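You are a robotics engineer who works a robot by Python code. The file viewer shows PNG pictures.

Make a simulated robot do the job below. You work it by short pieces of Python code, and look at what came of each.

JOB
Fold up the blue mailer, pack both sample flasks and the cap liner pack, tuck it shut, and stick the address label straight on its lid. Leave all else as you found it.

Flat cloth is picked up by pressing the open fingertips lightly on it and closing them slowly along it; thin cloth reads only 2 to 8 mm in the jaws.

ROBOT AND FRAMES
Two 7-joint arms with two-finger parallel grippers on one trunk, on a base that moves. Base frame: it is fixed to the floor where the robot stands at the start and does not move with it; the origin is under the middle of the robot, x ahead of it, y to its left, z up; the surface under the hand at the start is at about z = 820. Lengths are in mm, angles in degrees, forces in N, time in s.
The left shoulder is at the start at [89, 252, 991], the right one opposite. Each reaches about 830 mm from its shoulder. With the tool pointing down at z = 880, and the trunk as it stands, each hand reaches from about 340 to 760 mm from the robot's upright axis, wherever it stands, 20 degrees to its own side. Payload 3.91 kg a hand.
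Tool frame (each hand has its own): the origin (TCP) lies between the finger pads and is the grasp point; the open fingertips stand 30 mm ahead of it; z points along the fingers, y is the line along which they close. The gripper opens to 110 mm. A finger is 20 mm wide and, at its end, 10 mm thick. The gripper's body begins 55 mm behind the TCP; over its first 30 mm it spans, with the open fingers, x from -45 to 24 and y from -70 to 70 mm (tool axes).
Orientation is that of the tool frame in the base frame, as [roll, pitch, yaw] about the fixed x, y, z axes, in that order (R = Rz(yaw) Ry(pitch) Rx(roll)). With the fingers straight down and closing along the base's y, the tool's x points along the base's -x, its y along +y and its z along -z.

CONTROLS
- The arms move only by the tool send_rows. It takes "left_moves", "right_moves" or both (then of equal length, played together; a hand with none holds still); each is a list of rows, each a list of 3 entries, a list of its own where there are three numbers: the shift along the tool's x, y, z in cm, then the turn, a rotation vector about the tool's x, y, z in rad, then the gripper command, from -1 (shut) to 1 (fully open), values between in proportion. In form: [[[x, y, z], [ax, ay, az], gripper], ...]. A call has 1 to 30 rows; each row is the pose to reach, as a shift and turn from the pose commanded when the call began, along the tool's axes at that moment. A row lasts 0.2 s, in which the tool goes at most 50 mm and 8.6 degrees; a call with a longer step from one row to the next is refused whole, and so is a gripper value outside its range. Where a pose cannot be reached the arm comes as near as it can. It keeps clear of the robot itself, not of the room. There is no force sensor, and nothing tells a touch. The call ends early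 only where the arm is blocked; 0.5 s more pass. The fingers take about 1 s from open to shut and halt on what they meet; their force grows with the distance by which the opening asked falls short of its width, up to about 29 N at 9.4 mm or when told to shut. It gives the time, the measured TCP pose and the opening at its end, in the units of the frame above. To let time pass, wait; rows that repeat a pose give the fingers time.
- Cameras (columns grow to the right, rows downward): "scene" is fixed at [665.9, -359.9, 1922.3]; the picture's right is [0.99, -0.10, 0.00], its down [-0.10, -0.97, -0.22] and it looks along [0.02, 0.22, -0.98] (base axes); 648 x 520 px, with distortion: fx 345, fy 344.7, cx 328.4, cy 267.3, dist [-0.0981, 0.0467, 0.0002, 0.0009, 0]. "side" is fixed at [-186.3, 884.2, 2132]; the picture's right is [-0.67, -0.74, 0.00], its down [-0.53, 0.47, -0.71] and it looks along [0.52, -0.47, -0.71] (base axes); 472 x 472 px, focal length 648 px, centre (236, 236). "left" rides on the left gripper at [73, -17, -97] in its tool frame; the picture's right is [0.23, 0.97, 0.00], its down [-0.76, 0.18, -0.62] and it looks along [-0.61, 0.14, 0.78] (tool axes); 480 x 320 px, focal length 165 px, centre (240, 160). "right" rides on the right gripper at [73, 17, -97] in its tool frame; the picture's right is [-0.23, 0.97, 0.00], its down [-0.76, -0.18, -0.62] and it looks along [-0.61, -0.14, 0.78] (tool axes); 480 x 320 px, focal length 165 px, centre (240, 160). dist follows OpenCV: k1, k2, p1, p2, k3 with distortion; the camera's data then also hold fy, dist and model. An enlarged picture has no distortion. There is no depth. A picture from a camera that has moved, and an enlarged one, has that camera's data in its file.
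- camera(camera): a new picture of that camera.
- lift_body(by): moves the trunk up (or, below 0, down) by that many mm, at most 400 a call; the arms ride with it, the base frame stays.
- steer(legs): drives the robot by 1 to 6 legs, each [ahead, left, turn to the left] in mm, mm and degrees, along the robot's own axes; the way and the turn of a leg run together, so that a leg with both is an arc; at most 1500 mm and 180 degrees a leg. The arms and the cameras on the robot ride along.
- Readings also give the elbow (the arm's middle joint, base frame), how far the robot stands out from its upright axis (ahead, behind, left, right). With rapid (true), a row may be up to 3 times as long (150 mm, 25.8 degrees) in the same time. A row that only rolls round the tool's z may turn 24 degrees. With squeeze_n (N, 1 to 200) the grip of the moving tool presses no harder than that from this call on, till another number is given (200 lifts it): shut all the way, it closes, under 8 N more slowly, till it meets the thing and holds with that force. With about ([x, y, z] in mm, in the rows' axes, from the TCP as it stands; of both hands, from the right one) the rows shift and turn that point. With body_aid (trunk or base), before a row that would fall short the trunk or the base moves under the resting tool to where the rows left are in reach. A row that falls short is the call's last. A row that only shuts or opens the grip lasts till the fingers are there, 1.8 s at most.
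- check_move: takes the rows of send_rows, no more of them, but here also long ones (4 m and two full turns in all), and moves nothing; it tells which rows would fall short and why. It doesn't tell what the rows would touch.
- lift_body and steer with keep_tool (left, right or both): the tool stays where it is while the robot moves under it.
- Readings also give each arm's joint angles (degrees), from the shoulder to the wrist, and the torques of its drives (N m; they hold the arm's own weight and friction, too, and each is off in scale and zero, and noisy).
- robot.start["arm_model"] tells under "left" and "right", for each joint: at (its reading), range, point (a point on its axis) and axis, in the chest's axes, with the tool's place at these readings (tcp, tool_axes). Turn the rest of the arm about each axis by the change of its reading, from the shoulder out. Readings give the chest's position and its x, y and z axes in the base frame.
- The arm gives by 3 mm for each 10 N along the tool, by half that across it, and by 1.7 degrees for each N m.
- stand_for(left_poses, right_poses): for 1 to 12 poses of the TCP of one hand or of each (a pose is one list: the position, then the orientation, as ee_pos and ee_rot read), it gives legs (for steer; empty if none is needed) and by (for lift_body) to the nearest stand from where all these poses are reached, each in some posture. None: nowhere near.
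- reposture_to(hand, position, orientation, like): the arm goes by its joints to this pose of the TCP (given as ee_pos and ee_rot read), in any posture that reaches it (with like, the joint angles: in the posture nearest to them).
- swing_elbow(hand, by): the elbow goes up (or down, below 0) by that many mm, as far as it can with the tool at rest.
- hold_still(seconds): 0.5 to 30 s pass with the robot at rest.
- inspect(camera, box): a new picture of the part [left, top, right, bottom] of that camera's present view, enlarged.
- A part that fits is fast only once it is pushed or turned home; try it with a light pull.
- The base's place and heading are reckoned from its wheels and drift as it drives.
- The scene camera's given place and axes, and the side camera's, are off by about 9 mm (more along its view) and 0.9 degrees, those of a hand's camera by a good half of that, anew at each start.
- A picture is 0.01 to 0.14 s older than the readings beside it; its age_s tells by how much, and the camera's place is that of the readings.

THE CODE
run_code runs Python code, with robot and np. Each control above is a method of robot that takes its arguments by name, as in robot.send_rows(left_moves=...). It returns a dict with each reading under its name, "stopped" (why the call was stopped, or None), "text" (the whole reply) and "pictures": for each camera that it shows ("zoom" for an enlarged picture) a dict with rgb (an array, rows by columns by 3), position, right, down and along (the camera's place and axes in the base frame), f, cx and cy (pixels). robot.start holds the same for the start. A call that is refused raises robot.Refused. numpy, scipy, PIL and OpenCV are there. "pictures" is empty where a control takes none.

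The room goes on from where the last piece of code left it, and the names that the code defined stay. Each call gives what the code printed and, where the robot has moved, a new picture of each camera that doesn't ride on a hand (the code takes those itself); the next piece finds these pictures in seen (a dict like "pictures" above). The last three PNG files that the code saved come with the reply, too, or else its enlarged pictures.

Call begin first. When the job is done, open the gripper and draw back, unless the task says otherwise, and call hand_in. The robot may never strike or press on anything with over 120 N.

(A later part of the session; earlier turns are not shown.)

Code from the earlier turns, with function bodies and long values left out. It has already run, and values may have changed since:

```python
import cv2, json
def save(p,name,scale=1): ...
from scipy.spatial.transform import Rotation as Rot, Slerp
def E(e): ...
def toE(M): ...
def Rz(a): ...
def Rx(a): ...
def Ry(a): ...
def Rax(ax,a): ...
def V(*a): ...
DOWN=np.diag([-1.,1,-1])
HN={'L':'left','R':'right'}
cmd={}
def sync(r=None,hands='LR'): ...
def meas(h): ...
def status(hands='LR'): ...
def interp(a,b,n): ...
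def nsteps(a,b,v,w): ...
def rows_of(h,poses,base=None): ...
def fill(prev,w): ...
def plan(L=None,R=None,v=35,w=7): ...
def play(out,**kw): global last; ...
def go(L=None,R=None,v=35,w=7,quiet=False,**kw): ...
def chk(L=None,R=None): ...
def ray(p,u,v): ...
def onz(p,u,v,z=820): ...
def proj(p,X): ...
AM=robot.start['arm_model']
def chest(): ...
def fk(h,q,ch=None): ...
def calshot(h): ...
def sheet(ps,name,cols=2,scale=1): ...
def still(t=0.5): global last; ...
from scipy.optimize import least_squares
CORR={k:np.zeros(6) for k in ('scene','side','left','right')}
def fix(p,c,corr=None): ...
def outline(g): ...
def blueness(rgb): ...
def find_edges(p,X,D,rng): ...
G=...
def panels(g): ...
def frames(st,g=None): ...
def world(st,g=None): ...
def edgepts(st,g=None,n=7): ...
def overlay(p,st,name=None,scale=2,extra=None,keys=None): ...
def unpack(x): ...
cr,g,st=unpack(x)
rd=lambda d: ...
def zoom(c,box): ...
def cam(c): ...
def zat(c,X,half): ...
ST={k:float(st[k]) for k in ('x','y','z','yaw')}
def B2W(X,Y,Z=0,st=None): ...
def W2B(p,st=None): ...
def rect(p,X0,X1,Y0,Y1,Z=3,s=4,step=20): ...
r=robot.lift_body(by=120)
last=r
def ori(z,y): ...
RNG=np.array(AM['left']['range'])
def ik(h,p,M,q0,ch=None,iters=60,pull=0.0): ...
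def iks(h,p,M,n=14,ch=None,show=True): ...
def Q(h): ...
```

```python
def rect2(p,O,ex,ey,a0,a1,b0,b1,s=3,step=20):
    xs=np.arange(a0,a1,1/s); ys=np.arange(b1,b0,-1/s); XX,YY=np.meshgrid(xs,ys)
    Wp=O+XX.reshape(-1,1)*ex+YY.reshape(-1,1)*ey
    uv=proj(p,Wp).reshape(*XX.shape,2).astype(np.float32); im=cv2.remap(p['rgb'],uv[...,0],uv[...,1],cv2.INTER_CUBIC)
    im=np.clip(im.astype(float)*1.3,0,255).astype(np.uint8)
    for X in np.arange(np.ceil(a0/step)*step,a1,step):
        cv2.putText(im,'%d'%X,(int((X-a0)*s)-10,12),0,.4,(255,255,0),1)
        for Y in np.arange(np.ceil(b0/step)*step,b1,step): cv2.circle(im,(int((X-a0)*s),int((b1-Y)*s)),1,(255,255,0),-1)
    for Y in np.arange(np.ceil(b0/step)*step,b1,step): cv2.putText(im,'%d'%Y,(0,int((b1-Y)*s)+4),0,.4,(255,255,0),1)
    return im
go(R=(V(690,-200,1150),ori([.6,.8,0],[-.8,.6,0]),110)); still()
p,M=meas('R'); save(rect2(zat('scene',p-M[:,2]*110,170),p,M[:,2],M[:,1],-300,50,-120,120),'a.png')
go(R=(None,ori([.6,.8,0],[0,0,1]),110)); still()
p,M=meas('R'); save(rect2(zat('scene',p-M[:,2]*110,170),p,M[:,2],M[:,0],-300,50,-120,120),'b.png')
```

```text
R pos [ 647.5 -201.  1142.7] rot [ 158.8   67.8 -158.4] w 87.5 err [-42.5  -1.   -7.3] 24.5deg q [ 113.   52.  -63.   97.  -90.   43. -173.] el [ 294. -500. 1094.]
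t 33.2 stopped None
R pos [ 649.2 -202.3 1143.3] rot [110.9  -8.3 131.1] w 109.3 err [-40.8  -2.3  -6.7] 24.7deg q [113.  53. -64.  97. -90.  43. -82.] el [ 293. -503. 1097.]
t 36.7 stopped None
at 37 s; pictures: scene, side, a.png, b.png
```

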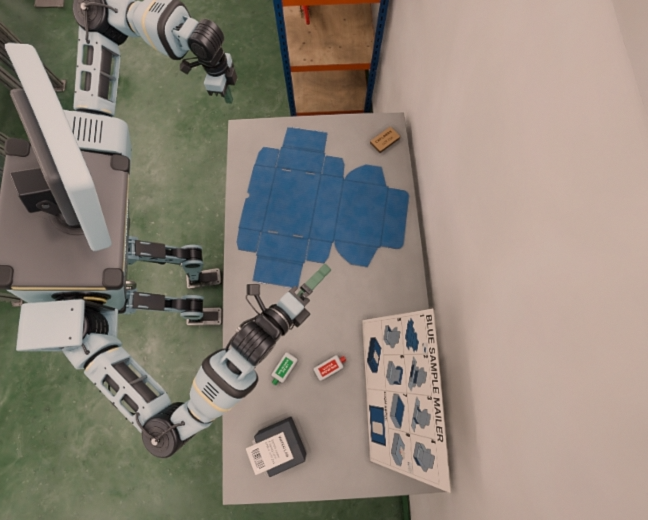

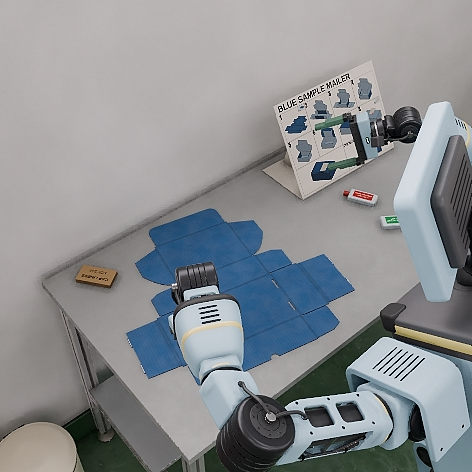

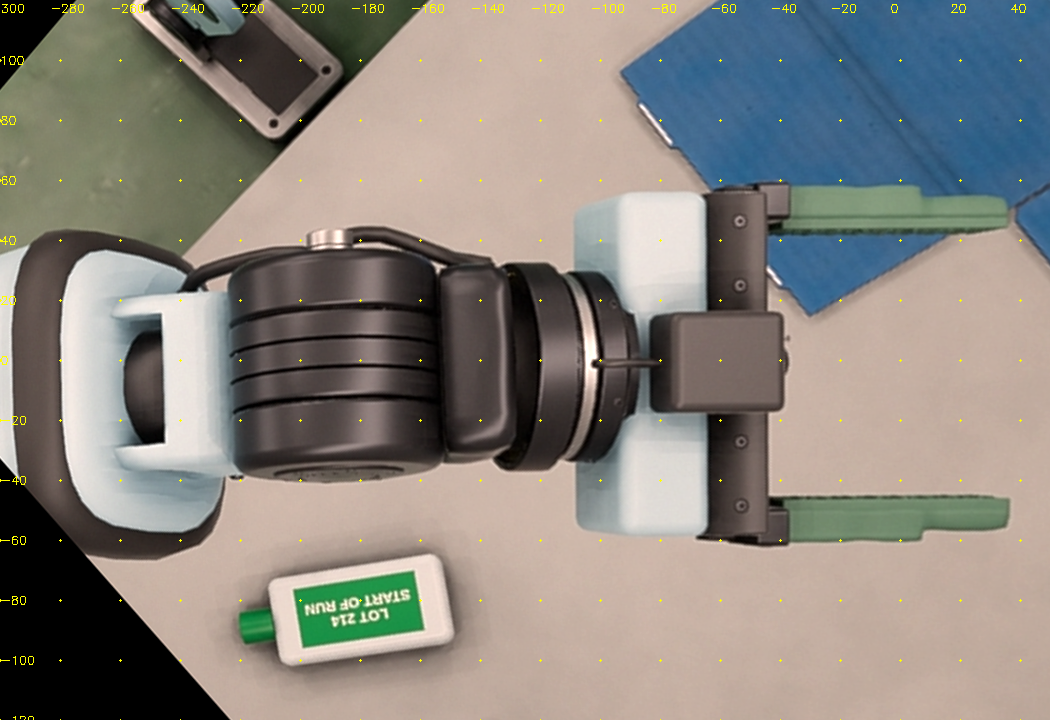

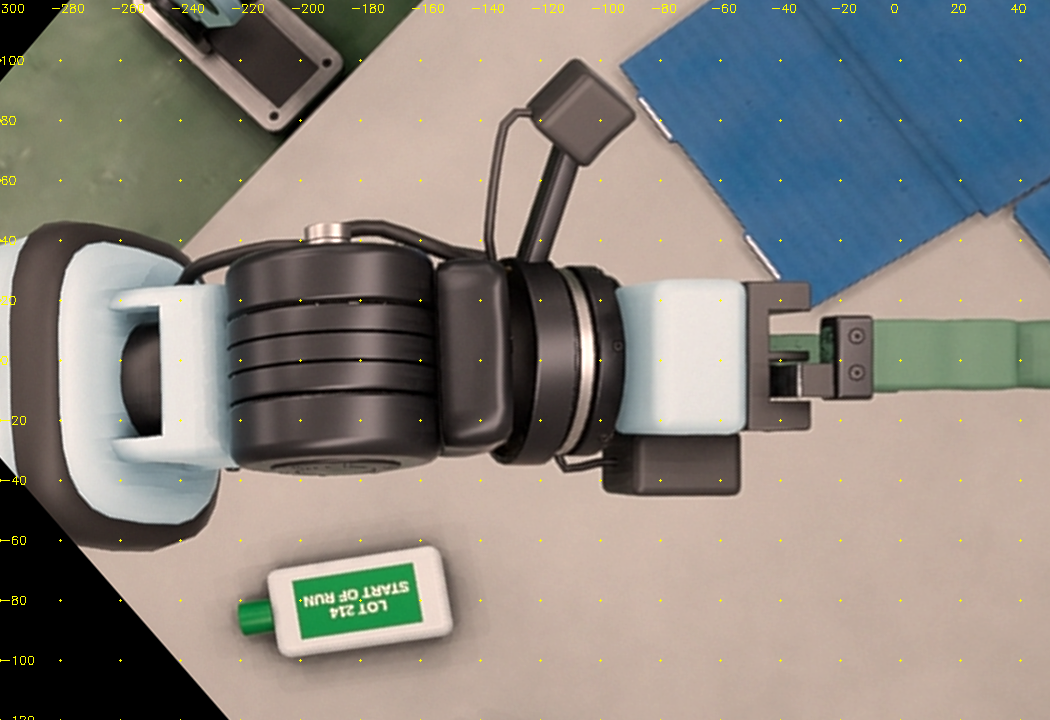

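```python
sync(hands='R')
def boxpts(x0,x1,y0,y1,z0,z1,d=8):
    ax=[np.linspace(a,b,max(2,int(np.ceil((b-a)/d))+1)) for a,b in((x0,x1),(y0,y1),(z0,z1))]
    g=np.stack(np.meshgrid(*ax,indexing='ij'),-1); m=np.zeros(g.shape[:3],bool)
    m[[0,-1]]=1; m[:,[0,-1]]=1; m[:,:,[0,-1]]=1; return g[m]
def cylpts(r,z0,z1):
    a=np.linspace(0,2*np.pi,16,endpoint=False); return np.array([[r*np.cos(t),r*np.sin(t),z] for z in np.arange(z0,z1+1,12) for t in a])
_hp={}
def handparts(h,w):
    key=(h,round(w))
    if key not in _hp:
        w=w/2; cy=-17 if h=='L' else 17
        _hp[key]={'f+':np.r_[boxpts(-10,10,w,w+10,2,30,5),boxpts(-10,10,w,w+15,-55,2,5)],'f-':np.r_[boxpts(-10,10,-w-10,-w,2,30,5),boxpts(-10,10,-w-15,-w,-55,2,5)],
         'body':np.r_[boxpts(-24,24,-max(58,w+15),max(58,w+15),-102,-53),boxpts(-45,-24,-17,17,-100,-53)],
         'cam':np.r_[boxpts(64,100,cy-16,cy+16,-122,-87,10),boxpts(35,64,cy-8,cy+8,-128,-108,10)],'wrist':cylpts(42,-232,-104)}
    return _hp[key]
def polydist(X,poly):
    poly=np.array(poly,float); a=poly; b=np.roll(poly,-1,0); p=X[:,None,:2]; e=b-a
    t=np.clip(((p-a)*e).sum(-1)/(e*e).sum(-1),0,1); d=np.linalg.norm(p-a-t[...,None]*e,axis=-1).min(1)
    y=X[:,1:2]; xx=X[:,0:1]; c=((a[:,1]>y)!=(b[:,1]>y))&(xx<e[:,0]*(y-a[:,1])/np.where(e[:,1]==0,1e-9,e[:,1])+a[:,0])
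    return np.hypot(np.where(c.sum(1)%2==1,0,d),X[:,2]+1.5)-1.5
def clear(h,pose,st=None,lim=12):
    st=st or ST; T,Pn=frames(st); out={}
    for n,pt in handparts(h,pose[2]).items():
        X=pt@pose[1].T+pose[0]
        d=X[:,2].min()-820
        if d<lim: out[n,'table']=d
        for k in Pn:
            Y=(X-T[k][1])@T[k][0]
            if abs(Y[:,2]).min()>lim+3: continue
            d=polydist(Y,Pn[k][3]).min()
            if d<lim: out[n,k]=d
    return out
from scipy.spatial import cKDTree
def hh(pl,pr):
    A=np.concatenate(list(handparts('L',pl[2]).values()))@pl[1].T+pl[0]; B=np.concatenate(list(handparts('R',pr[2]).values()))@pr[1].T+pr[0]
    return cKDTree(A).query(B)[0].min()
def sweep(out,st=None,lim=10):
    res={}; n=len(next(iter(out.values())))
    for i in range(n):
        s=st(i/(max(1,n-1))) if callable(st) else st
        for h in out:
            for k,d in clear(h,out[h][i],s,lim).items():
                if (h,)+k not in res or d<res[(h,)+k][0]: res[(h,)+k]=(round(float(d)),i)
        d=hh(out['L'][i] if 'L' in out else cmd['L'],out['R'][i] if 'R' in out else cmd['R'])
        if d<60 and ('hh' not in res or d<res['hh'][0]): res['hh']=(round(float(d)),i)
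    print('n',n,'clear:',{('-'.join(k) if k!='hh' else k):v for k,v in res.items()}); return res
def reach(out):
    n=len(next(iter(out.values()))); idx=np.unique(np.linspace(0,n-1,min(n,30)).round().astype(int))
    try: t=robot.check_move(**{HN[h]+'_moves':rows_of(h,[out[h][i] for i in idx]) for h in out})['text']
    except robot.Refused as e: t=str(e)
    ok=t.startswith('every row is in reach')
    if not ok: print('REACH:',t,idx)
    return ok
class Halt(Exception): pass
def play(out,**kw):
    global last
    n=len(next(iter(out.values())))
    for i in range(0,n,30):
        r=robot.send_rows(**{HN[h]+'_moves':rows_of(h,out[h][i:i+30]) for h in out},**kw); last=r
        for h in out: cmd[h]=list(out[h][i:i+30][-1])
        bad=[h for h in out if np.linalg.norm(meas(h)[0]-cmd[h][0])>14 or Rot.from_matrix(meas(h)[1]@cmd[h][1].T).magnitude()>.09]
        if r['stopped'] or bad or 'short' in r['text']:
            print(r['text']); status(''.join(out)); sync(r,''.join(out)); raise Halt('stopped/short')
    return True
def go(L=None,R=None,v=35,w=7,quiet=False,dry=False,st=None,**kw):
    out=plan(L,R,v,w); ok=reach(out)
    if dry: sweep(out,st); return ok
    if not ok: raise Halt('reach')
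    play(out,**kw)
    if not quiet: status(''.join(out))
go(R=(V(520,-200,1050),DOWN,0))
sc=cam('scene')
for n,(u,v,z) in dict(tFL=(228.5,120,820),tFR=(223,504,820),tBL=(402,112.5,820),tBR=(408,495,820),foot1=(222,277,40),foot2=(221,317,40),green=(285,368,838),red=(329,368,838),liner=(385,139,840),cardL=(363,320,820),cardR=(370,460,820),cardTL=(433,308,1050)).items(): print(n,onz(sc,u,v,z))
```

```text
R pos [ 517.8 -199.2 1049.6] rot [-179.7    0.1  179.8] w 0.0 err [-2.2  0.8 -0.4] 0.4deg q [ 130.   39.  -82.   97.  -80.  104. -120.] el [ 340. -442. 1163.]
t 40.3 stopped None
tFL [377.5 522.2 820. ]
tFR [ 324.9 -772.5  820. ]
tBL [1038.1  492.7  820. ]
tBR [ 870.1 -797.6  820. ]
foot1 [117.9 101.1  40. ]
foot2 [ 106.7 -124.2   40. ]
green [ 538.6 -395.9  838. ]
red [ 673.1 -408.   838. ]
liner [951.2 367.9 840. ]
cardL [ 795.6 -270.5  820. ]
cardR [ 769.5 -689.1  820. ]
cardTL [ 953.8 -275.3 1050. ]
at 40 s; pictures: scene, side
```

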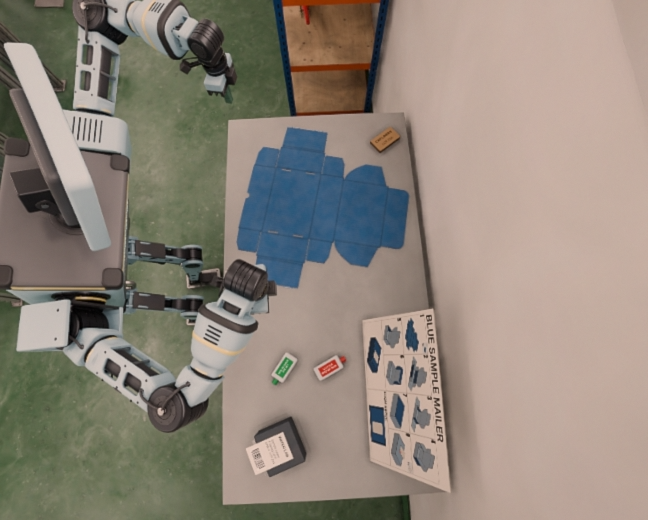

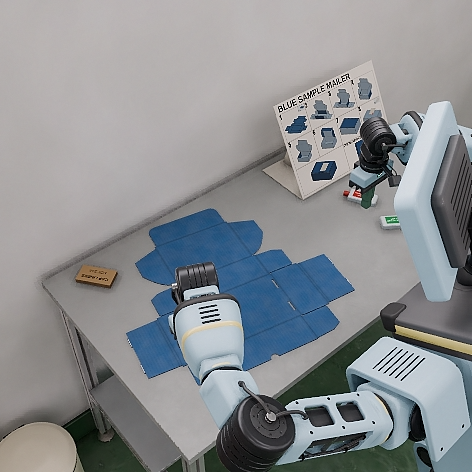

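```python
go(L=(V(480,300,1060),DOWN,0))
qs=iks('L',V(480,300,1060),DOWN)
def repost(h,p,M,like=None):
    global last
    kw={} if like is None else dict(like=[float(a) for a in like])
    last=robot.reposture_to(hand=HN[h],position=[float(a) for a in p],orientation=toE(M).tolist(),**kw); sync(last,h); status(h)
```

```text
L pos [ 479.5  297.1 1057.2] rot [179.7  -0.5 179.8] w 0.0 err [-0.5 -2.9 -2.8] 0.6deg q [ -6. 136.  40. 105. 124. -78.  40.] el [ 233.  472. 1300.]
t 41.6 stopped None
L [ 138.   56.  -89.  105.  -76.  103. -129.] margin 12 elbow [ 269.  512. 1173.]
L [-15. 129.  55. 105. 117. -86.  44.] margin 18 elbow [ 241.  495. 1257.]
at 42 s; pictures: scene, side
```

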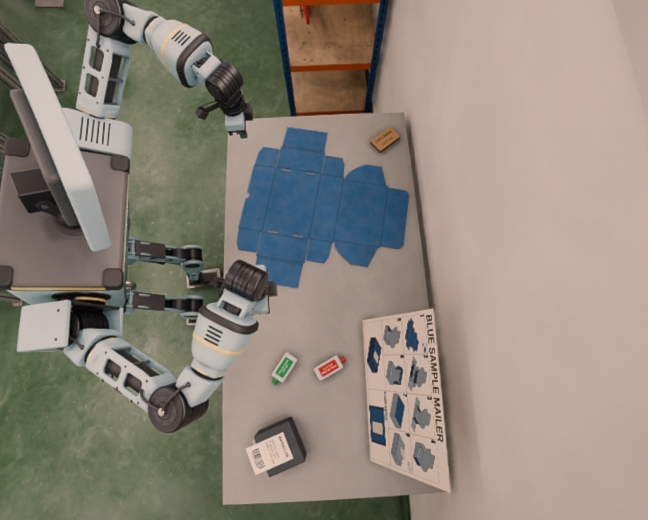

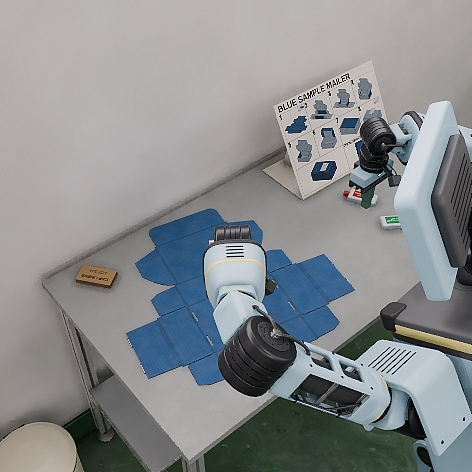

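```python
for h,p,q0 in (('L',V(500,280,1060),[130,50,-85,100,95,-100,50]),('R',V(520,-220,1050),[130,39,-82,97,95,-100,60])):
    q,e=ik(h,p,DOWN,q0,pull=.3); print(q,e)
    try: repost(h,p,DOWN,q)
    except robot.Refused as e: print(e)
```

```text
[ 137.5   51.4  -89.5  100.7  104.1 -102.2   50.9] 1.7691969805206632e-15
L pos [ 501.1  279.5 1065.8] rot [ 179.8    0.3 -179.9] w 0.0 err [0. 0. 0.] 0.0deg q [ 124.   51.  -79.  101.   98. -105.   52.] el [ 291.  493. 1173.]
t 47.9 stopped None
[130.8  42.4 -91.8  97.2 101.3 -96.3  55.3] 7.505759683529648e-16
R pos [ 520.  -218.1 1051.4] rot [179.9  -0.3 179.9] w 0.0 err [0. 0. 0.] 0.0deg q [ 127.   42.  -86.   97.   99. -100.   56.] el [ 326. -452. 1184.]
t 54.5 stopped None
at 54 s; pictures: scene, side
```

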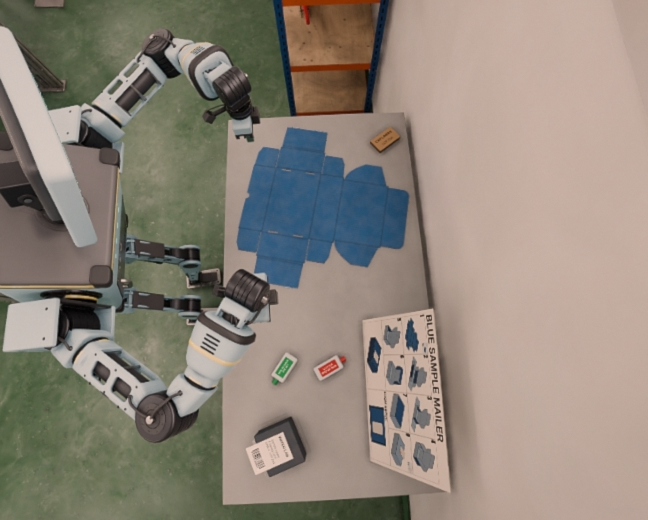

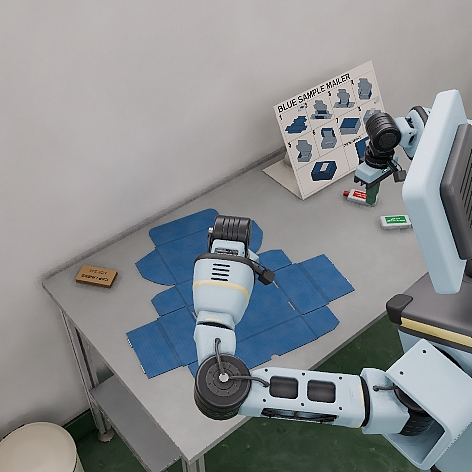

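```python
def recal(hands='LR',n=6):
    es={h:[] for h in hands}; base={h:list(cmd[h]) for h in hands}
    for i in range(n):
        play({h:[[base[h][0]+V(0,0,1.5*((i+1)%2)),base[h][1],base[h][2]]]*2 for h in hands})
        for h in hands: p,M=meas(h); es[h].append(np.r_[p-cmd[h][0],Rot.from_matrix(M@cmd[h][1].T).as_rotvec()])
    for h in hands:
        e=np.mean(es[h],0); cmd[h][0]=cmd[h][0]+e[:3]; cmd[h][1]=Rot.from_rotvec(e[3:]).as_matrix()@cmd[h][1]; print('recal',h,e[:3],np.degrees(e[3:]),np.std(es[h],0)[:3])
def tip(X,Y,Z,M=DOWN,g=None,off=(0,0,30),st=None):
    st=st or ST; Mw=Rz(st['yaw'])@M; return (B2W(X,Y,Z,st)-Mw@np.array(off,float),Mw,g)
def tq(h): return np.array(last[HN[h]+'_joint torques'])
def force(h,t0):
    t,R_,pp,ax=fk(h,Q(h)); J=np.cross(ax,t+R_[:,2]*25-pp)/1000; w=np.array([1,1,1,1,2,2,2])[:,None]
    return -np.linalg.lstsq(J*w,(tq(h)-t0)*w[:,0],rcond=None)[0]
recal()
go(L=tip(20,170,20,g=0),R=tip(20,-170,20,g=0))
recal()
go(L=tip(20,170,8),R=tip(20,-170,8)); t0={h:tq(h) for h in 'LR'}
for Z in (5,4,3,2,1,0.3):
    go(L=tip(20,170,Z),R=tip(20,-170,Z),quiet=True); print(Z,[(meas(h)[0][2]-850,force(h,t0[h])) for h in 'LR'])
```

```text
recal L [-0.7  0.2 -5.9] [-0.   0.4  0. ] [0.7 0.5 0.8]
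recal R [-0.4 -1.8 -1.2] [-0.  -0.1  0.1] [0.4 0.8 0.4]
L pos [656.7 316.8 870.3] rot [-179.7    0.2  165.3] w 0.0 err [-1.5 -1.8  0.3] 0.4deg q [108.  32. -86.  52.  85. -84.   6.] el [ 361.  398. 1091.]
R pos [575.3 -10.3 871.1] rot [179.8   0.2 165.2] w 0.0 err [ 3.7 -0.1  1.1] 0.3deg q [112.   6. -96.  66.  88. -82.  75.] el [ 399. -258. 1099.]
t 60.2 stopped None
recal L [0.3 0.3 0.9] [-0.3 -0.3  0.1] [0.5 0.5 0.5]
recal R [1.9 0.2 0.4] [ 0.  -0.3  0. ] [1.  0.8 0.6]
L pos [658.3 316.8 859.7] rot [179.9  -0.2 164.9] w 0.0 err [ 0.1 -1.8  1.7] 0.4deg q [107.  30. -86.  51.  84. -84.   5.] el [ 360.  396. 1086.]
R pos [571.8 -11.3 858.4] rot [-180.    -0.2  165.3] w 0.0 err [ 0.2 -1.1  0.4] 0.2deg q [110.   7. -96.  67.  87. -82.  75.] el [ 394. -261. 1093.]
t 64.5 stopped None
5 [(np.float64(6.2000000000000455), array([-0.2,  0.6, -0.3])), (np.float64(5.2000000000000455), array([-0.6,  0.3, -0. ]))]
4 [(np.float64(4.600000000000023), array([-0.1,  0.5, -0.1])), (np.float64(4.0), array([-0.9,  0.2,  0.9]))]
3 [(np.float64(2.8999999999999773), array([-0.8,  0.6,  1.3])), (np.float64(3.2999999999999545), array([-0.2,  0. ,  0.8]))]
2 [(np.float64(2.3999999999999773), array([-0.2,  0.8,  2.1])), (np.float64(3.2999999999999545), array([-0.9, -0.9,  5.4]))]
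1 [(np.float64(2.3999999999999773), array([0. , 0.9, 5.1])), (np.float64(3.2000000000000455), array([-0.8, -1. ,  7.1]))]
0.3 [(np.float64(2.3999999999999773), array([-0.9, -0.3,  6.6])), (np.float64(3.2000000000000455), array([-0.1, -0.2,  6. ]))]
at 67 s; pictures: scene, side
```

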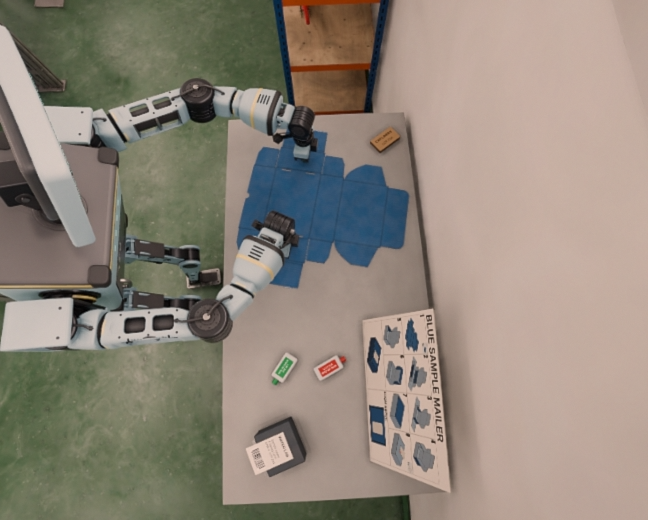

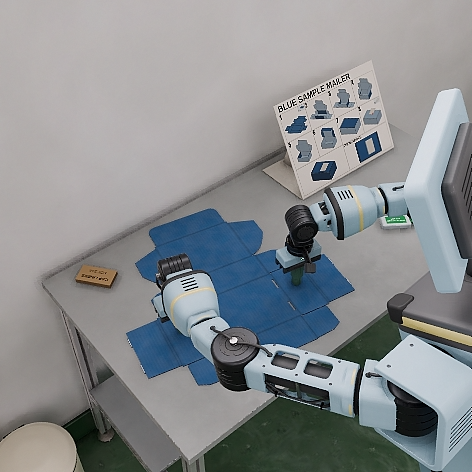

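```python
S1=dict(ST,x=510.,y=70.,yaw=-2.3)
sts=[{k:ST[k]+(S1[k]-ST[k])*t for k in ST} for t in np.linspace(0,1,6)[1:]]
go(L=[tip(20,170,.3,st=s) for s in sts],R=[tip(20,-170,.3,st=s) for s in sts],v=10)
ST=S1
go(L=tip(20,170,60),R=tip(20,-170,60))
def fitst(ps,keys,st=None,rngs=(8,5,4),only=None,sig=10):
    st=dict(st or ST); x=np.array([st.get(k,0.) for k in keys],float); x0=x.copy()
    mk=lambda x:dict(st,**dict(zip(keys,map(float,x))))
    for rng in rngs:
        X,D=edgepts(mk(x)); obs=[find_edges(p,X,D,rng) for p in ps]
        def res(x):
            X,_=edgepts(mk(x)); o=[((proj(p,X[[a[0] for a in ob]])-np.array([a[1] for a in ob]))*np.array([a[2] for a in ob])).sum(1) for p,ob in zip(ps,obs) if ob]
            return np.r_[np.concatenate(o),(x-x0)/sig]
        s=least_squares(res,x,loss='soft_l1',f_scale=.7); x=s.x
    print([len(o) for o in obs],'med %.2f'%np.median(abs(s.fun)),dict(zip(keys,x.round(1).tolist()))); return mk(x)
def views(c=(60,0,40),half=300,hands=True):
    C=B2W(*c); return [zat('scene',C,half),zat('side',C,half)]+([cam('left'),cam('right')] if hands else [])
ps=views(); ST=fitst(ps,['x','y','yaw'],rngs=(14,8,4))
sheet([overlay(p,ST,scale=1.3) for p in ps],'a.png')
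```

```text
L pos [535.8 239.5 853. ] rot [179.6   0.2 177.6] w 0.0 err [-1.   0.4  2.7] 0.5deg q [104.  43. -88.  94.  80. -84.  49.] el [ 323.  458. 1076.]
R pos [522.3 -99.2 853.3] rot [179.6   0.4 177.6] w 0.0 err [-0.9  1.5  3. ] 0.6deg q [112.  25. -99.  91.  85. -79.  69.] el [ 376. -367. 1104.]
t 70.6 stopped None
L pos [534.3 239.5 910.2] rot [179.8   0.  177.5] w 0.0 err [-2.5  0.4  0.2] 0.3deg q [109.  44. -85.  96.  84. -90.  50.] el [ 322.  459. 1104.]
R pos [ 522.7 -100.8  908. ] rot [179.9   0.  177.6] w 0.0 err [-0.5 -0.1 -2. ] 0.1deg q [116.  26. -95.  93.  89. -84.  70.] el [ 374. -371. 1129.]
t 71.6 stopped None
[134, 126, 27, 24] med 0.45 {'x': 521.7, 'y': 84.6, 'yaw': -4.2}
at 72 s; pictures: scene, side, a.png
```

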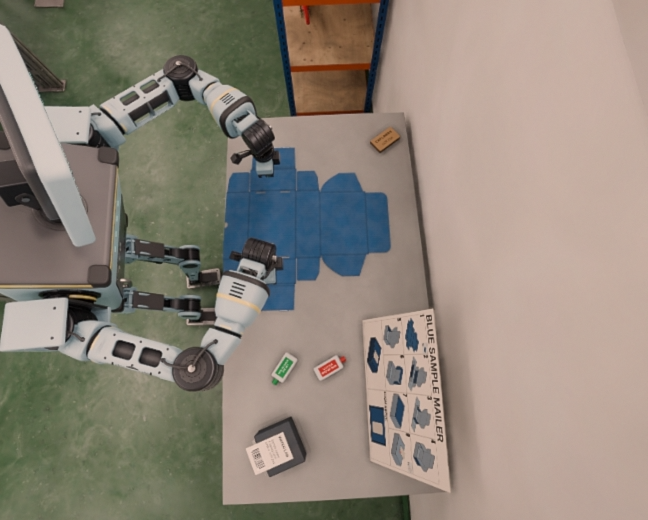

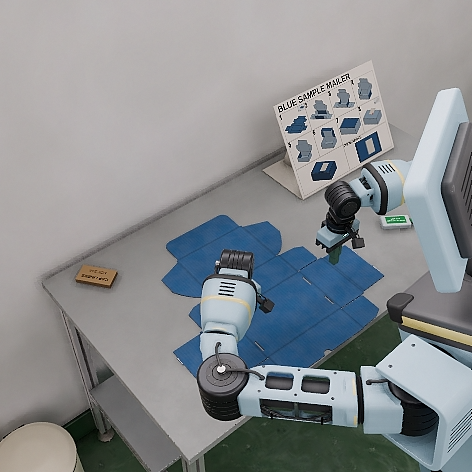

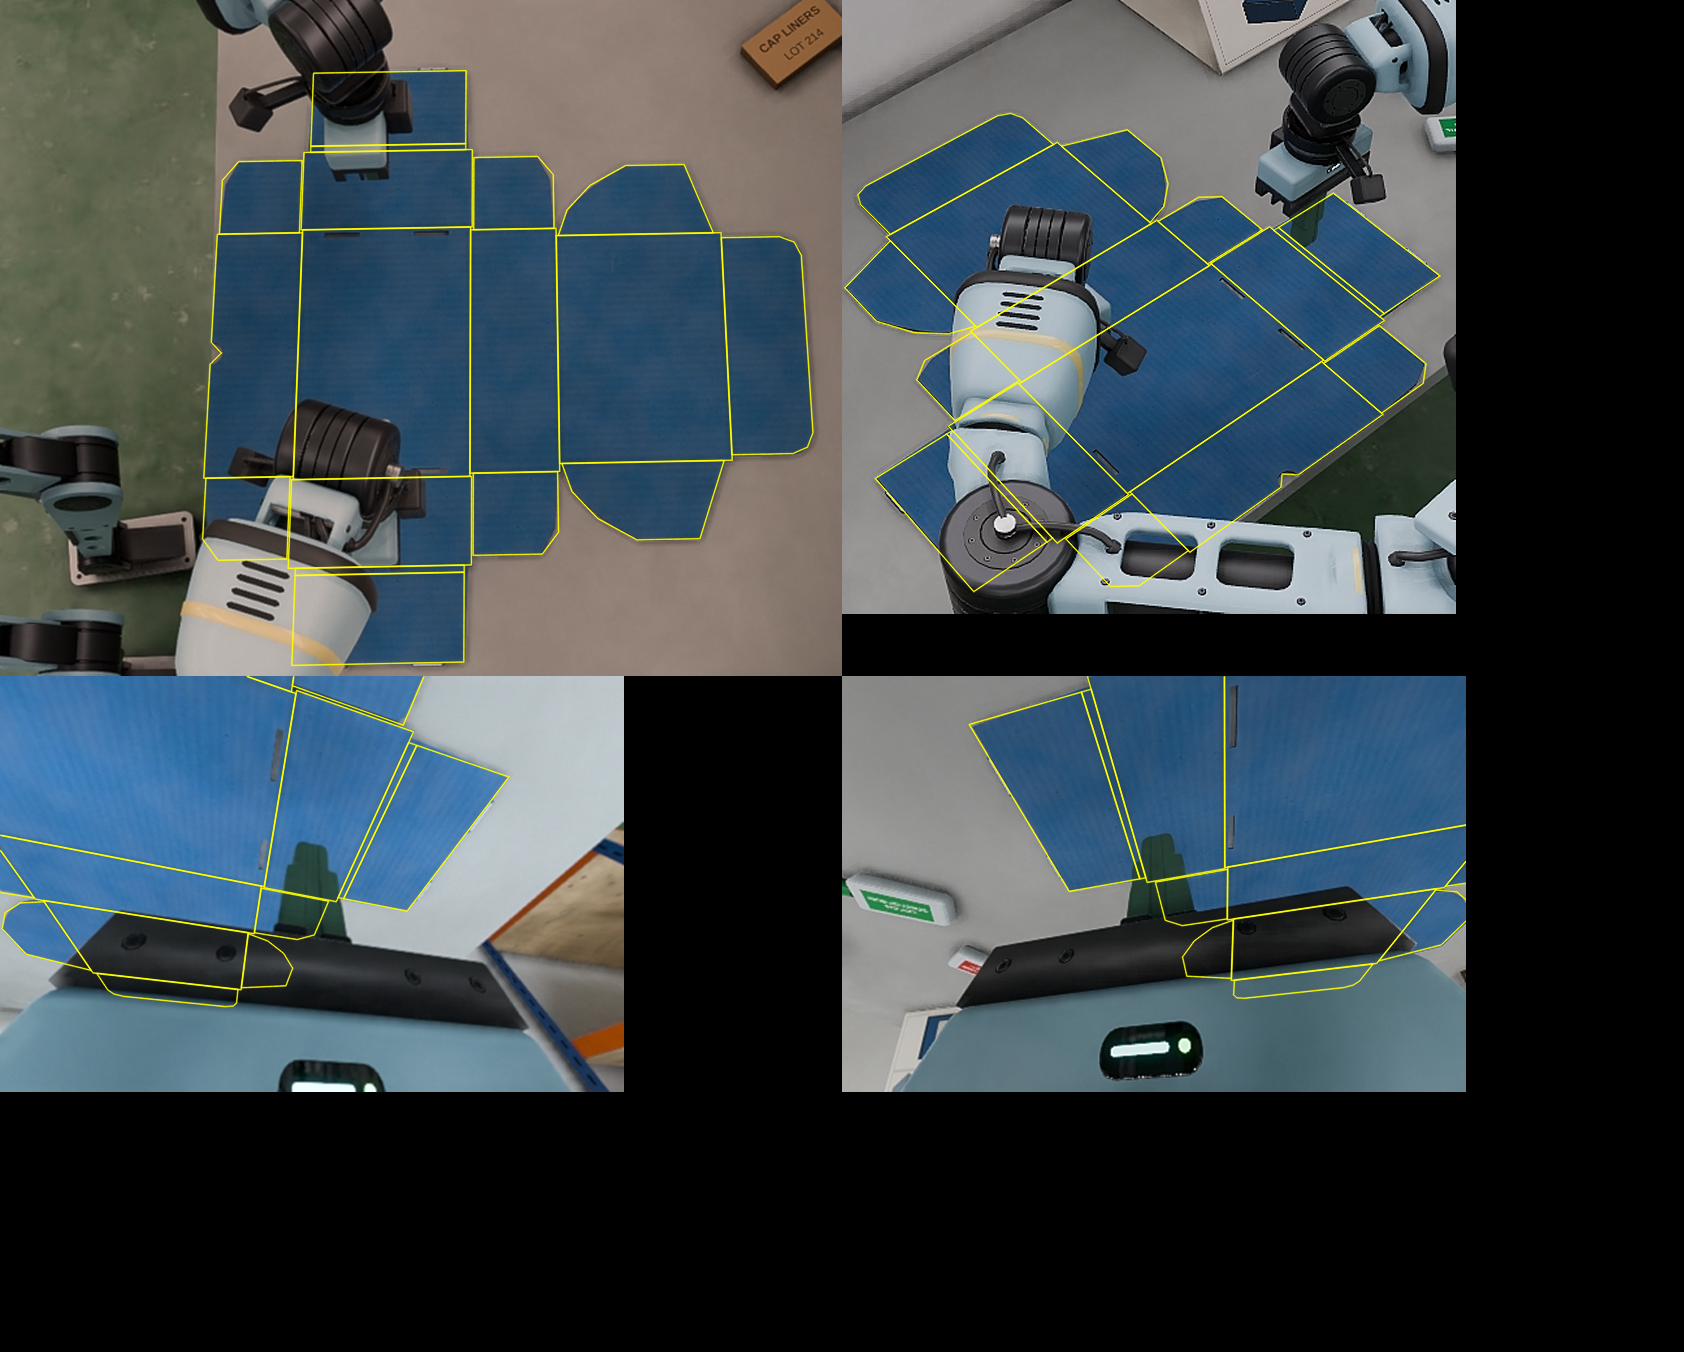

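```python
go(L=tip(-40,200,130,M=Ry(-10)@DOWN),R=tip(-40,-200,130,M=Ry(-10)@DOWN))
def drive(legs,**kw):
    global last
    last=robot.steer(legs=legs,**kw); sync(last); print(last['robot x, y, heading'],last['stopped'],last['stands out'])
drive([[90,0,0]])
ODO=np.zeros(3)   # fixed-camera frame -> odometry frame: dx,dy,dyaw about (520,85)
_fix=fix
def fix(p,c,corr=None,odo=None):
    q=_fix(p,c,corr)
    if c in('scene','side'):
        o=ODO if odo is None else odo; R_=Rz(o[2]); C=V(520,85,0)
        q['position']=R_@(q['position']-C)+C+V(o[0],o[1],0)
        for k in('right','down','along'): q[k]=R_@q[k]
    return q
recal()
hp=[cam('left'),cam('right')]
go(L=tip(0,230,70,M=Ry(-20)@DOWN),R=tip(0,-230,70,M=Ry(-20)@DOWN)); hp+=[cam('left'),cam('right')]
go(L=tip(-30,230,110,M=Rz(-30)@DOWN),R=tip(-30,-230,110,M=Rz(30)@DOWN)); hp+=[cam('left'),cam('right')]
Sh=fitst(hp,['x','y','yaw']); ps=views(hands=False); Sf=fitst(ps,['x','y','yaw'])
```

```text
L pos [491.4 288.6 979.9] rot [-179.9    9.6  175.5] w 0.0 err [0.1 1.2 0.4] 0.5deg q [113.  59. -80. 114.  84. -90.  50.] el [ 257.  523. 1129.]
R pos [ 460.8 -112.3  978.9] rot [-179.8   10.   175.7] w 0.0 err [-1.2 -0.8 -0.6] 0.2deg q [124.  33. -93. 115.  86. -88.  87.] el [ 355. -408. 1172.]
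t 73.4 stopped None
[91.8, -1.3, 0.0] None [527.0, 290.0, 594.0, 471.0]
recal L [-0.  -0.6 -0.1] [ 0. -0.  0.] [0.8 0.4 1. ]
recal R [ 0.1 -0.4  0.5] [-0.  -0.1  0. ] [0.8 0.4 0.5]
L pos [528.7 315.4 916.9] rot [-179.8   20.1  175.9] w 0.0 err [ 0.3  0.7 -1.3] 0.2deg q [102.  74. -83. 132.  66. -76.  56.] el [ 274.  564. 1112.]
R pos [ 493.9 -143.1  918.1] rot [179.9  19.9 175.8] w 0.0 err [-0.7  0.9 -0.1] 0.1deg q [ 118.   40. -100.  136.   64.  -86.  102.] el [ 430. -444. 1139.]
t 79.2 stopped None
L pos [508.5 317.2 960.6] rot [-179.9    0.3  145.5] w 0.0 err [-0.2  1.   0.6] 0.4deg q [110.  68. -80. 123.  90. -94.  20.] el [ 305.  547. 1125.]
R pos [ 475.5 -142.8  959.9] rot [ 179.9    0.3 -154.4] w 0.0 err [ 0.6 -0.2 -0.1] 0.4deg q [124.  41. -95. 128.  93. -86.  61.] el [ 428. -446. 1169.]
t 81.1 stopped None
[69, 46, 70, 51, 29, 30] med 0.39 {'x': 522.6, 'y': 84.7, 'yaw': -4.1}
[133, 87] med 0.31 {'x': 522.0, 'y': 84.9, 'yaw': -4.3}
at 81 s; pictures: scene, side, 152_zoom.png, 153_zoom.png
```

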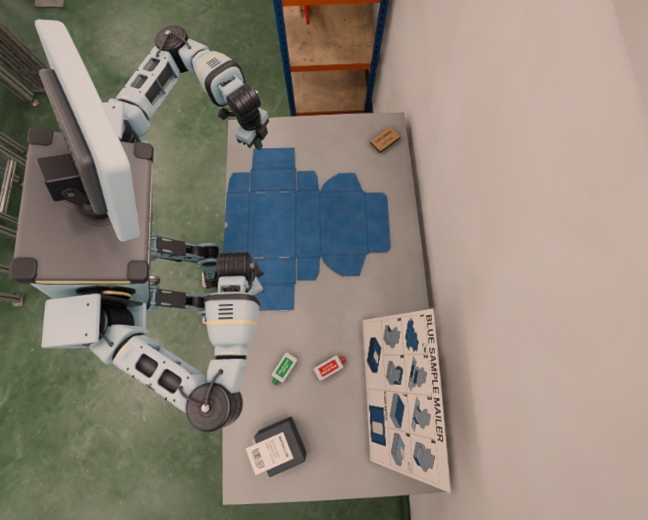

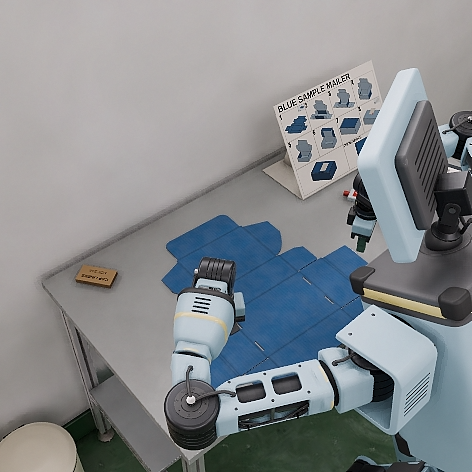

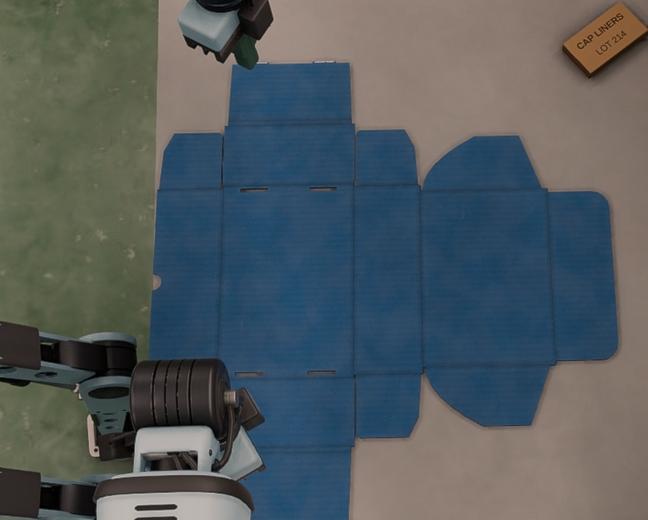

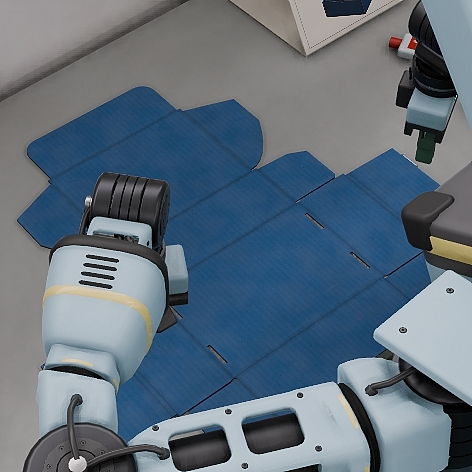

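```python
ST.update(x=522.3,y=84.8,yaw=-4.2)
def lowtip(X,Y,Z,M,g=0):
    # lowest corner of the shut fingertips at height Z, tip centre over X,Y
    dz=10*abs(M[2,0])+(10+g/2)*abs(M[2,1]); return tip(X,Y,Z+dz,M,g)
MH=Rz(35)@Ry(-35)@DOWN
MP=Rx(-5)@DOWN
def padp(X,Y,Z,M,g,s=1): return tip(X,Y,Z,M,g,off=(0,s*g/2,30))
print(MP[:,2],MP[:,1])
a=dict(L=[padp(258,200,60,MP,90),padp(258,196,8,MP,90)],R=[lowtip(255,-70,60,MH),lowtip(255,-70,9,MH)])
go(**a,dry=True); go(**a); recal()
```

```text
[ 0.  -0.1 -1. ] [ 0.   1.  -0.1]
n 11 clear: {'L-f+-table': (7, 10), 'L-f+-DL': (8, 10), 'R-f+-table': (9, 10), 'R-f+-LID': (6, 10), 'R-f--table': (9, 10), 'R-f--LID': (6, 10)}
L pos [790.1 221.3 862. ] rot [-174.8    0.2  175.7] w 89.4 err [-0.8  2.   0.2] 0.3deg q [108.   4. -82.  11.  86. -83.   2.] el [ 488.  244. 1095.]
R pos [757.3 -11.5 860.6] rot [ 179.9   35.  -149.2] w 0.0 err [0.6 1.  1.3] 0.1deg q [107.  15. -97.  71.  64. -48.  37.] el [ 482. -306. 1084.]
t 84.0 stopped None
recal L [-0.8  0.6  0.1] [-0.1 -0.2 -0.2] [0.5 0.6 1.1]
recal R [ 0.7  0.8 -0.1] [ 0.1 -0.   0.1] [0.5 0.5 0.3]
at 88 s; pictures: scene, side
```

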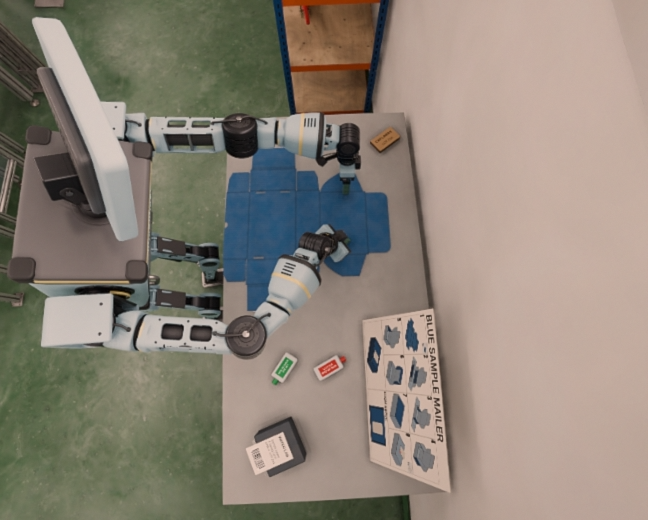

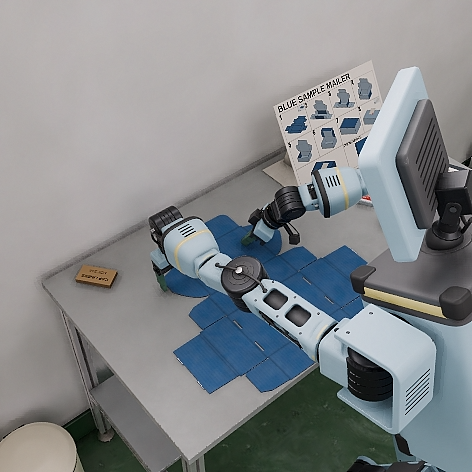

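```python
def f_(h): return force(h,t0[h])
go(L=padp(245,194,6,MP,90),R=lowtip(255,-70,7,MH),quiet=True); t0={h:tq(h) for h in 'LR'}
for Z in (4,2,0,-2):
    go(R=lowtip(255,-70,Z,MH),quiet=True); print('R',Z,meas('R')[0]-cmd['R'][0],f_('R'))
for Z in (3,2,1,0.3):
    go(L=padp(245,194,Z,MP,90),quiet=True); print('L',Z,meas('L')[0]-cmd['L'][0],f_('L'))
save(zoom('left',[200,60,360,200]),'a.png',2); save(zat('side',B2W(245,190,5),50),'b.png',1.5)
```

```text
R 4 [ 0.3 -2.1  0.5] [ 0.2 -0.1 -0.3]
R 2 [-0.1 -1.2  0.7] [1.3 0.6 0. ]
R 0 [-0.2 -1.2  2.6] [-0.9 -1.   5.7]
R -2 [-0.3 -1.2  4.5] [-1.2 -1.5  8.8]
L 3 [ 1.  -1.2  1.3] [-0.6 -0.6  0.5]
L 2 [ 1.3 -1.3 -0.4] [-0.4 -0.3 -0.5]
L 1 [ 0.8 -1.6  0.3] [-0.3 -0.5  0. ]
L 0.3 [ 0.8 -0.2  1.3] [-0.  -0.5  0.1]
at 93 s; pictures: scene, side, a.png, b.png
```

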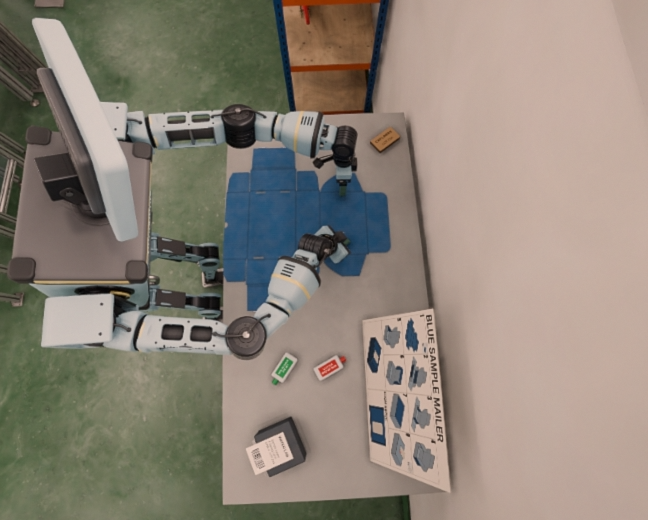

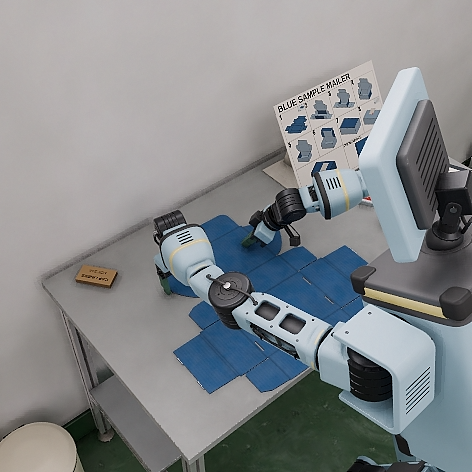

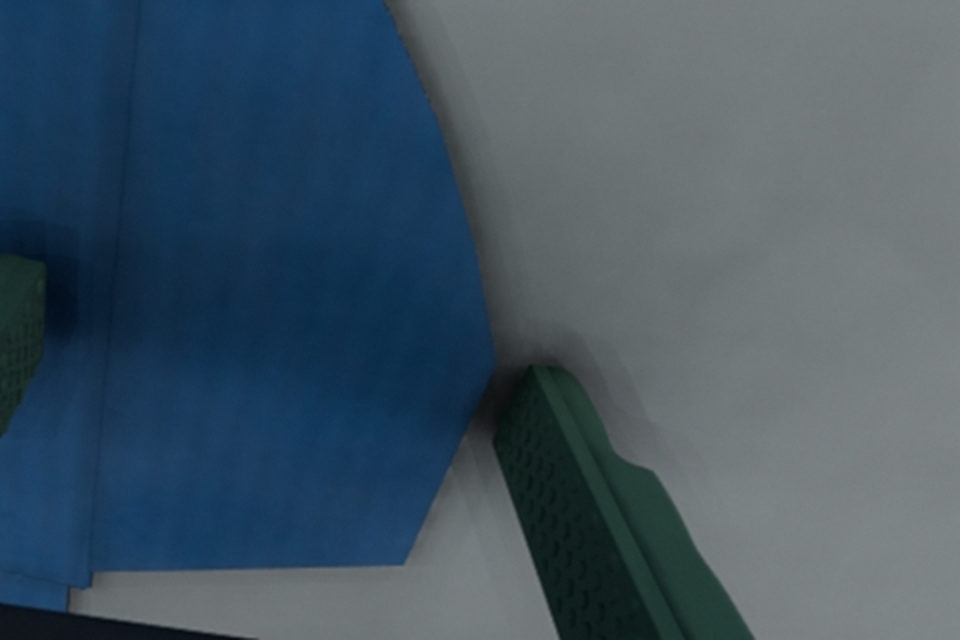

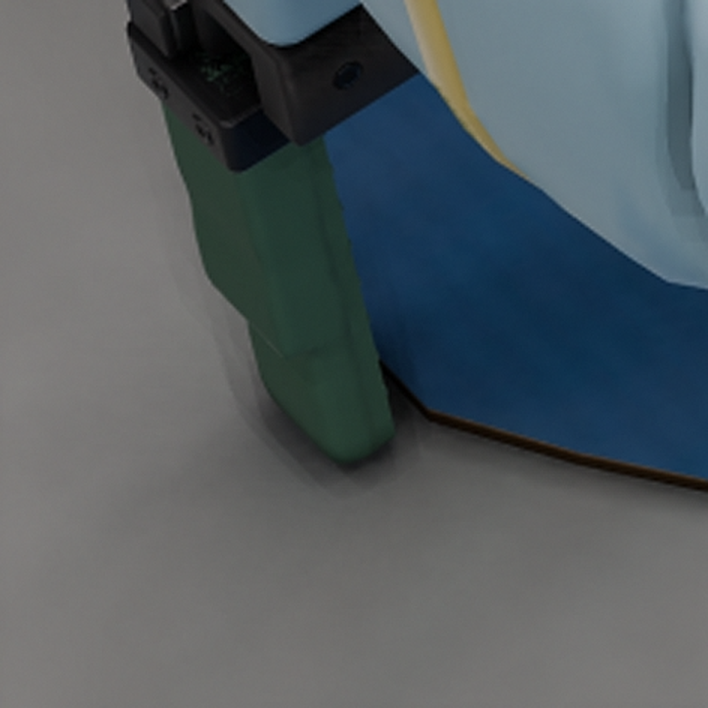

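```python
go(R=lowtip(255,-70,-3,MH),quiet=True)
for Z in (-0.3,):
    go(L=padp(246,192,Z,MP,90),quiet=True); print('L',Z,meas('L')[0]-cmd['L'][0],f_('L'))
for Y in (189.5,188,186.5,185.5):
    go(L=padp(246,Y,-0.3,MP,90),quiet=True); print('L',Y,meas('L')[0]-cmd['L'][0],f_('L'),last['left_grip_width'],f_('R'))
save(zoom('left',[200,60,360,200]),'a.png',1.5); save(zat('side',B2W(245,190,5),50),'b.png',1.5)
```

```text
L -0.3 [-1.5 -0.6  2. ] [-1.8  0.7  1.4]
L 189.5 [ 0.5 -0.1  1.1] [-0.3  1.1  1.4] 89.9 [ 0.3 -0.9  9.2]
L 188 [1.4 1.1 1. ] [-0.5  1.5  0.7] 89.9 [ 0.3 -1.   8.8]
L 186.5 [0.5 1.7 0.6] [ 0.2  1.7 -0.9] 89.8 [ 1.2 -0.4  8.4]
L 185.5 [0.6 2.7 0.5] [-1.1  2.5  0.5] 89.8 [-1.5 -2.2 10.3]
at 95 s; pictures: scene, side, a.png, b.png
```

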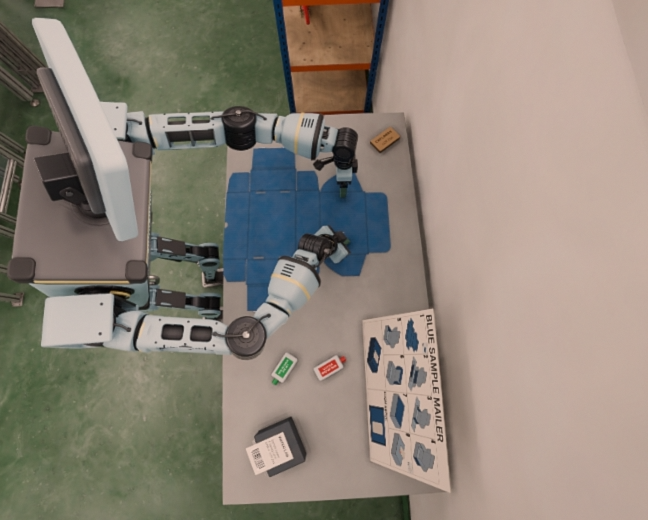

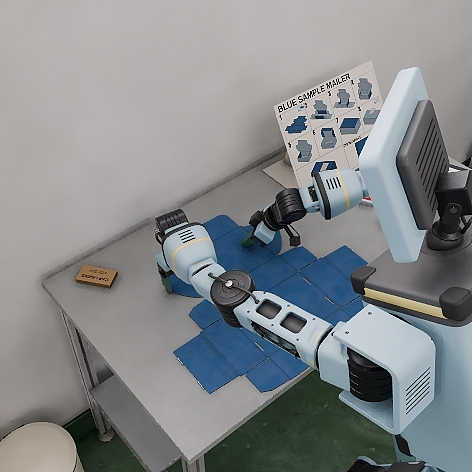

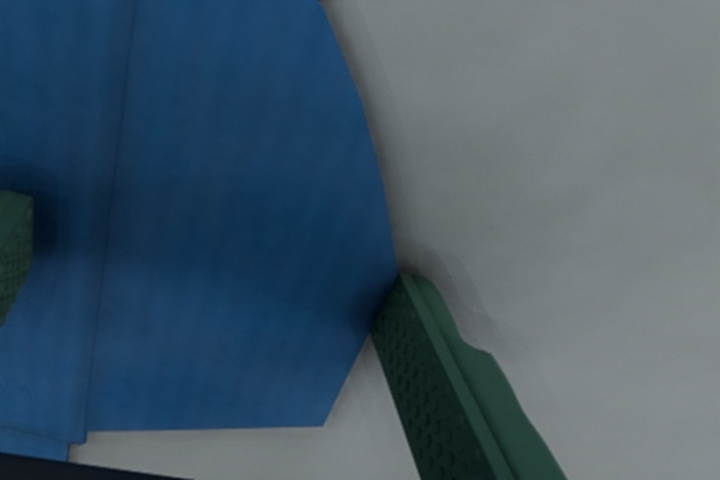

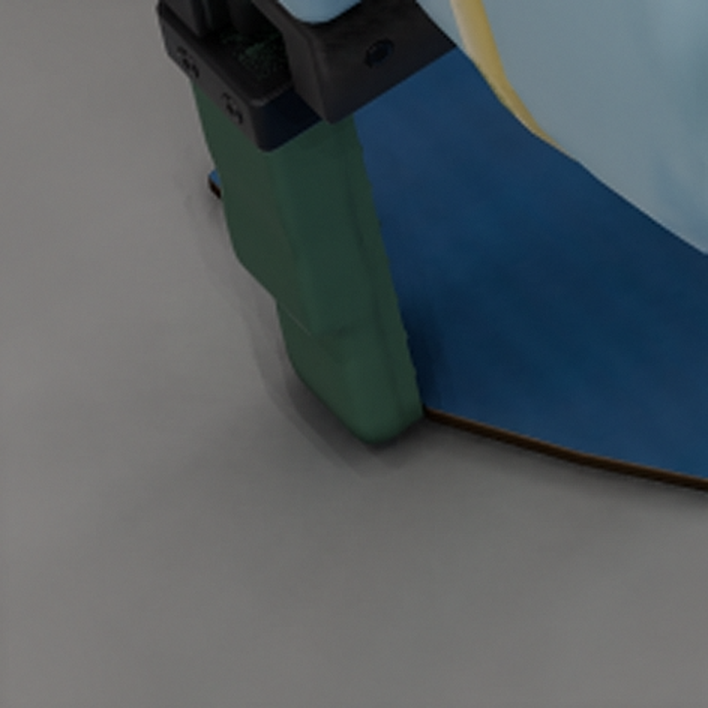

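```python
def arcD(th,r=69.7): return padp(246,114.8+r*np.cos(np.radians(th)),-0.3+r*np.sin(np.radians(th)),MP,90)
go(L=arcD(0),quiet=True)
go(L=[arcD(t) for t in np.arange(2.5,31,2.5)],v=5); print(f_('L'),f_('R'))
save(cam('left'),'a.png',2); save(zat('side',B2W(245,170,25),80),'b.png',1.5)
```

```text
L pos [777.5 197.8 889.5] rot [-175.1    0.   176.1] w 89.4 err [ 0.1 -1.6  1.1] 0.3deg q [106.  12. -73.  34.  77. -88.  16.] el [ 482.  296. 1090.]
t 98.9 stopped None
[-0.2 -0.1  0.1] [-0.4 -1.9  9.3]
at 99 s; pictures: scene, side, a.png, b.png
```

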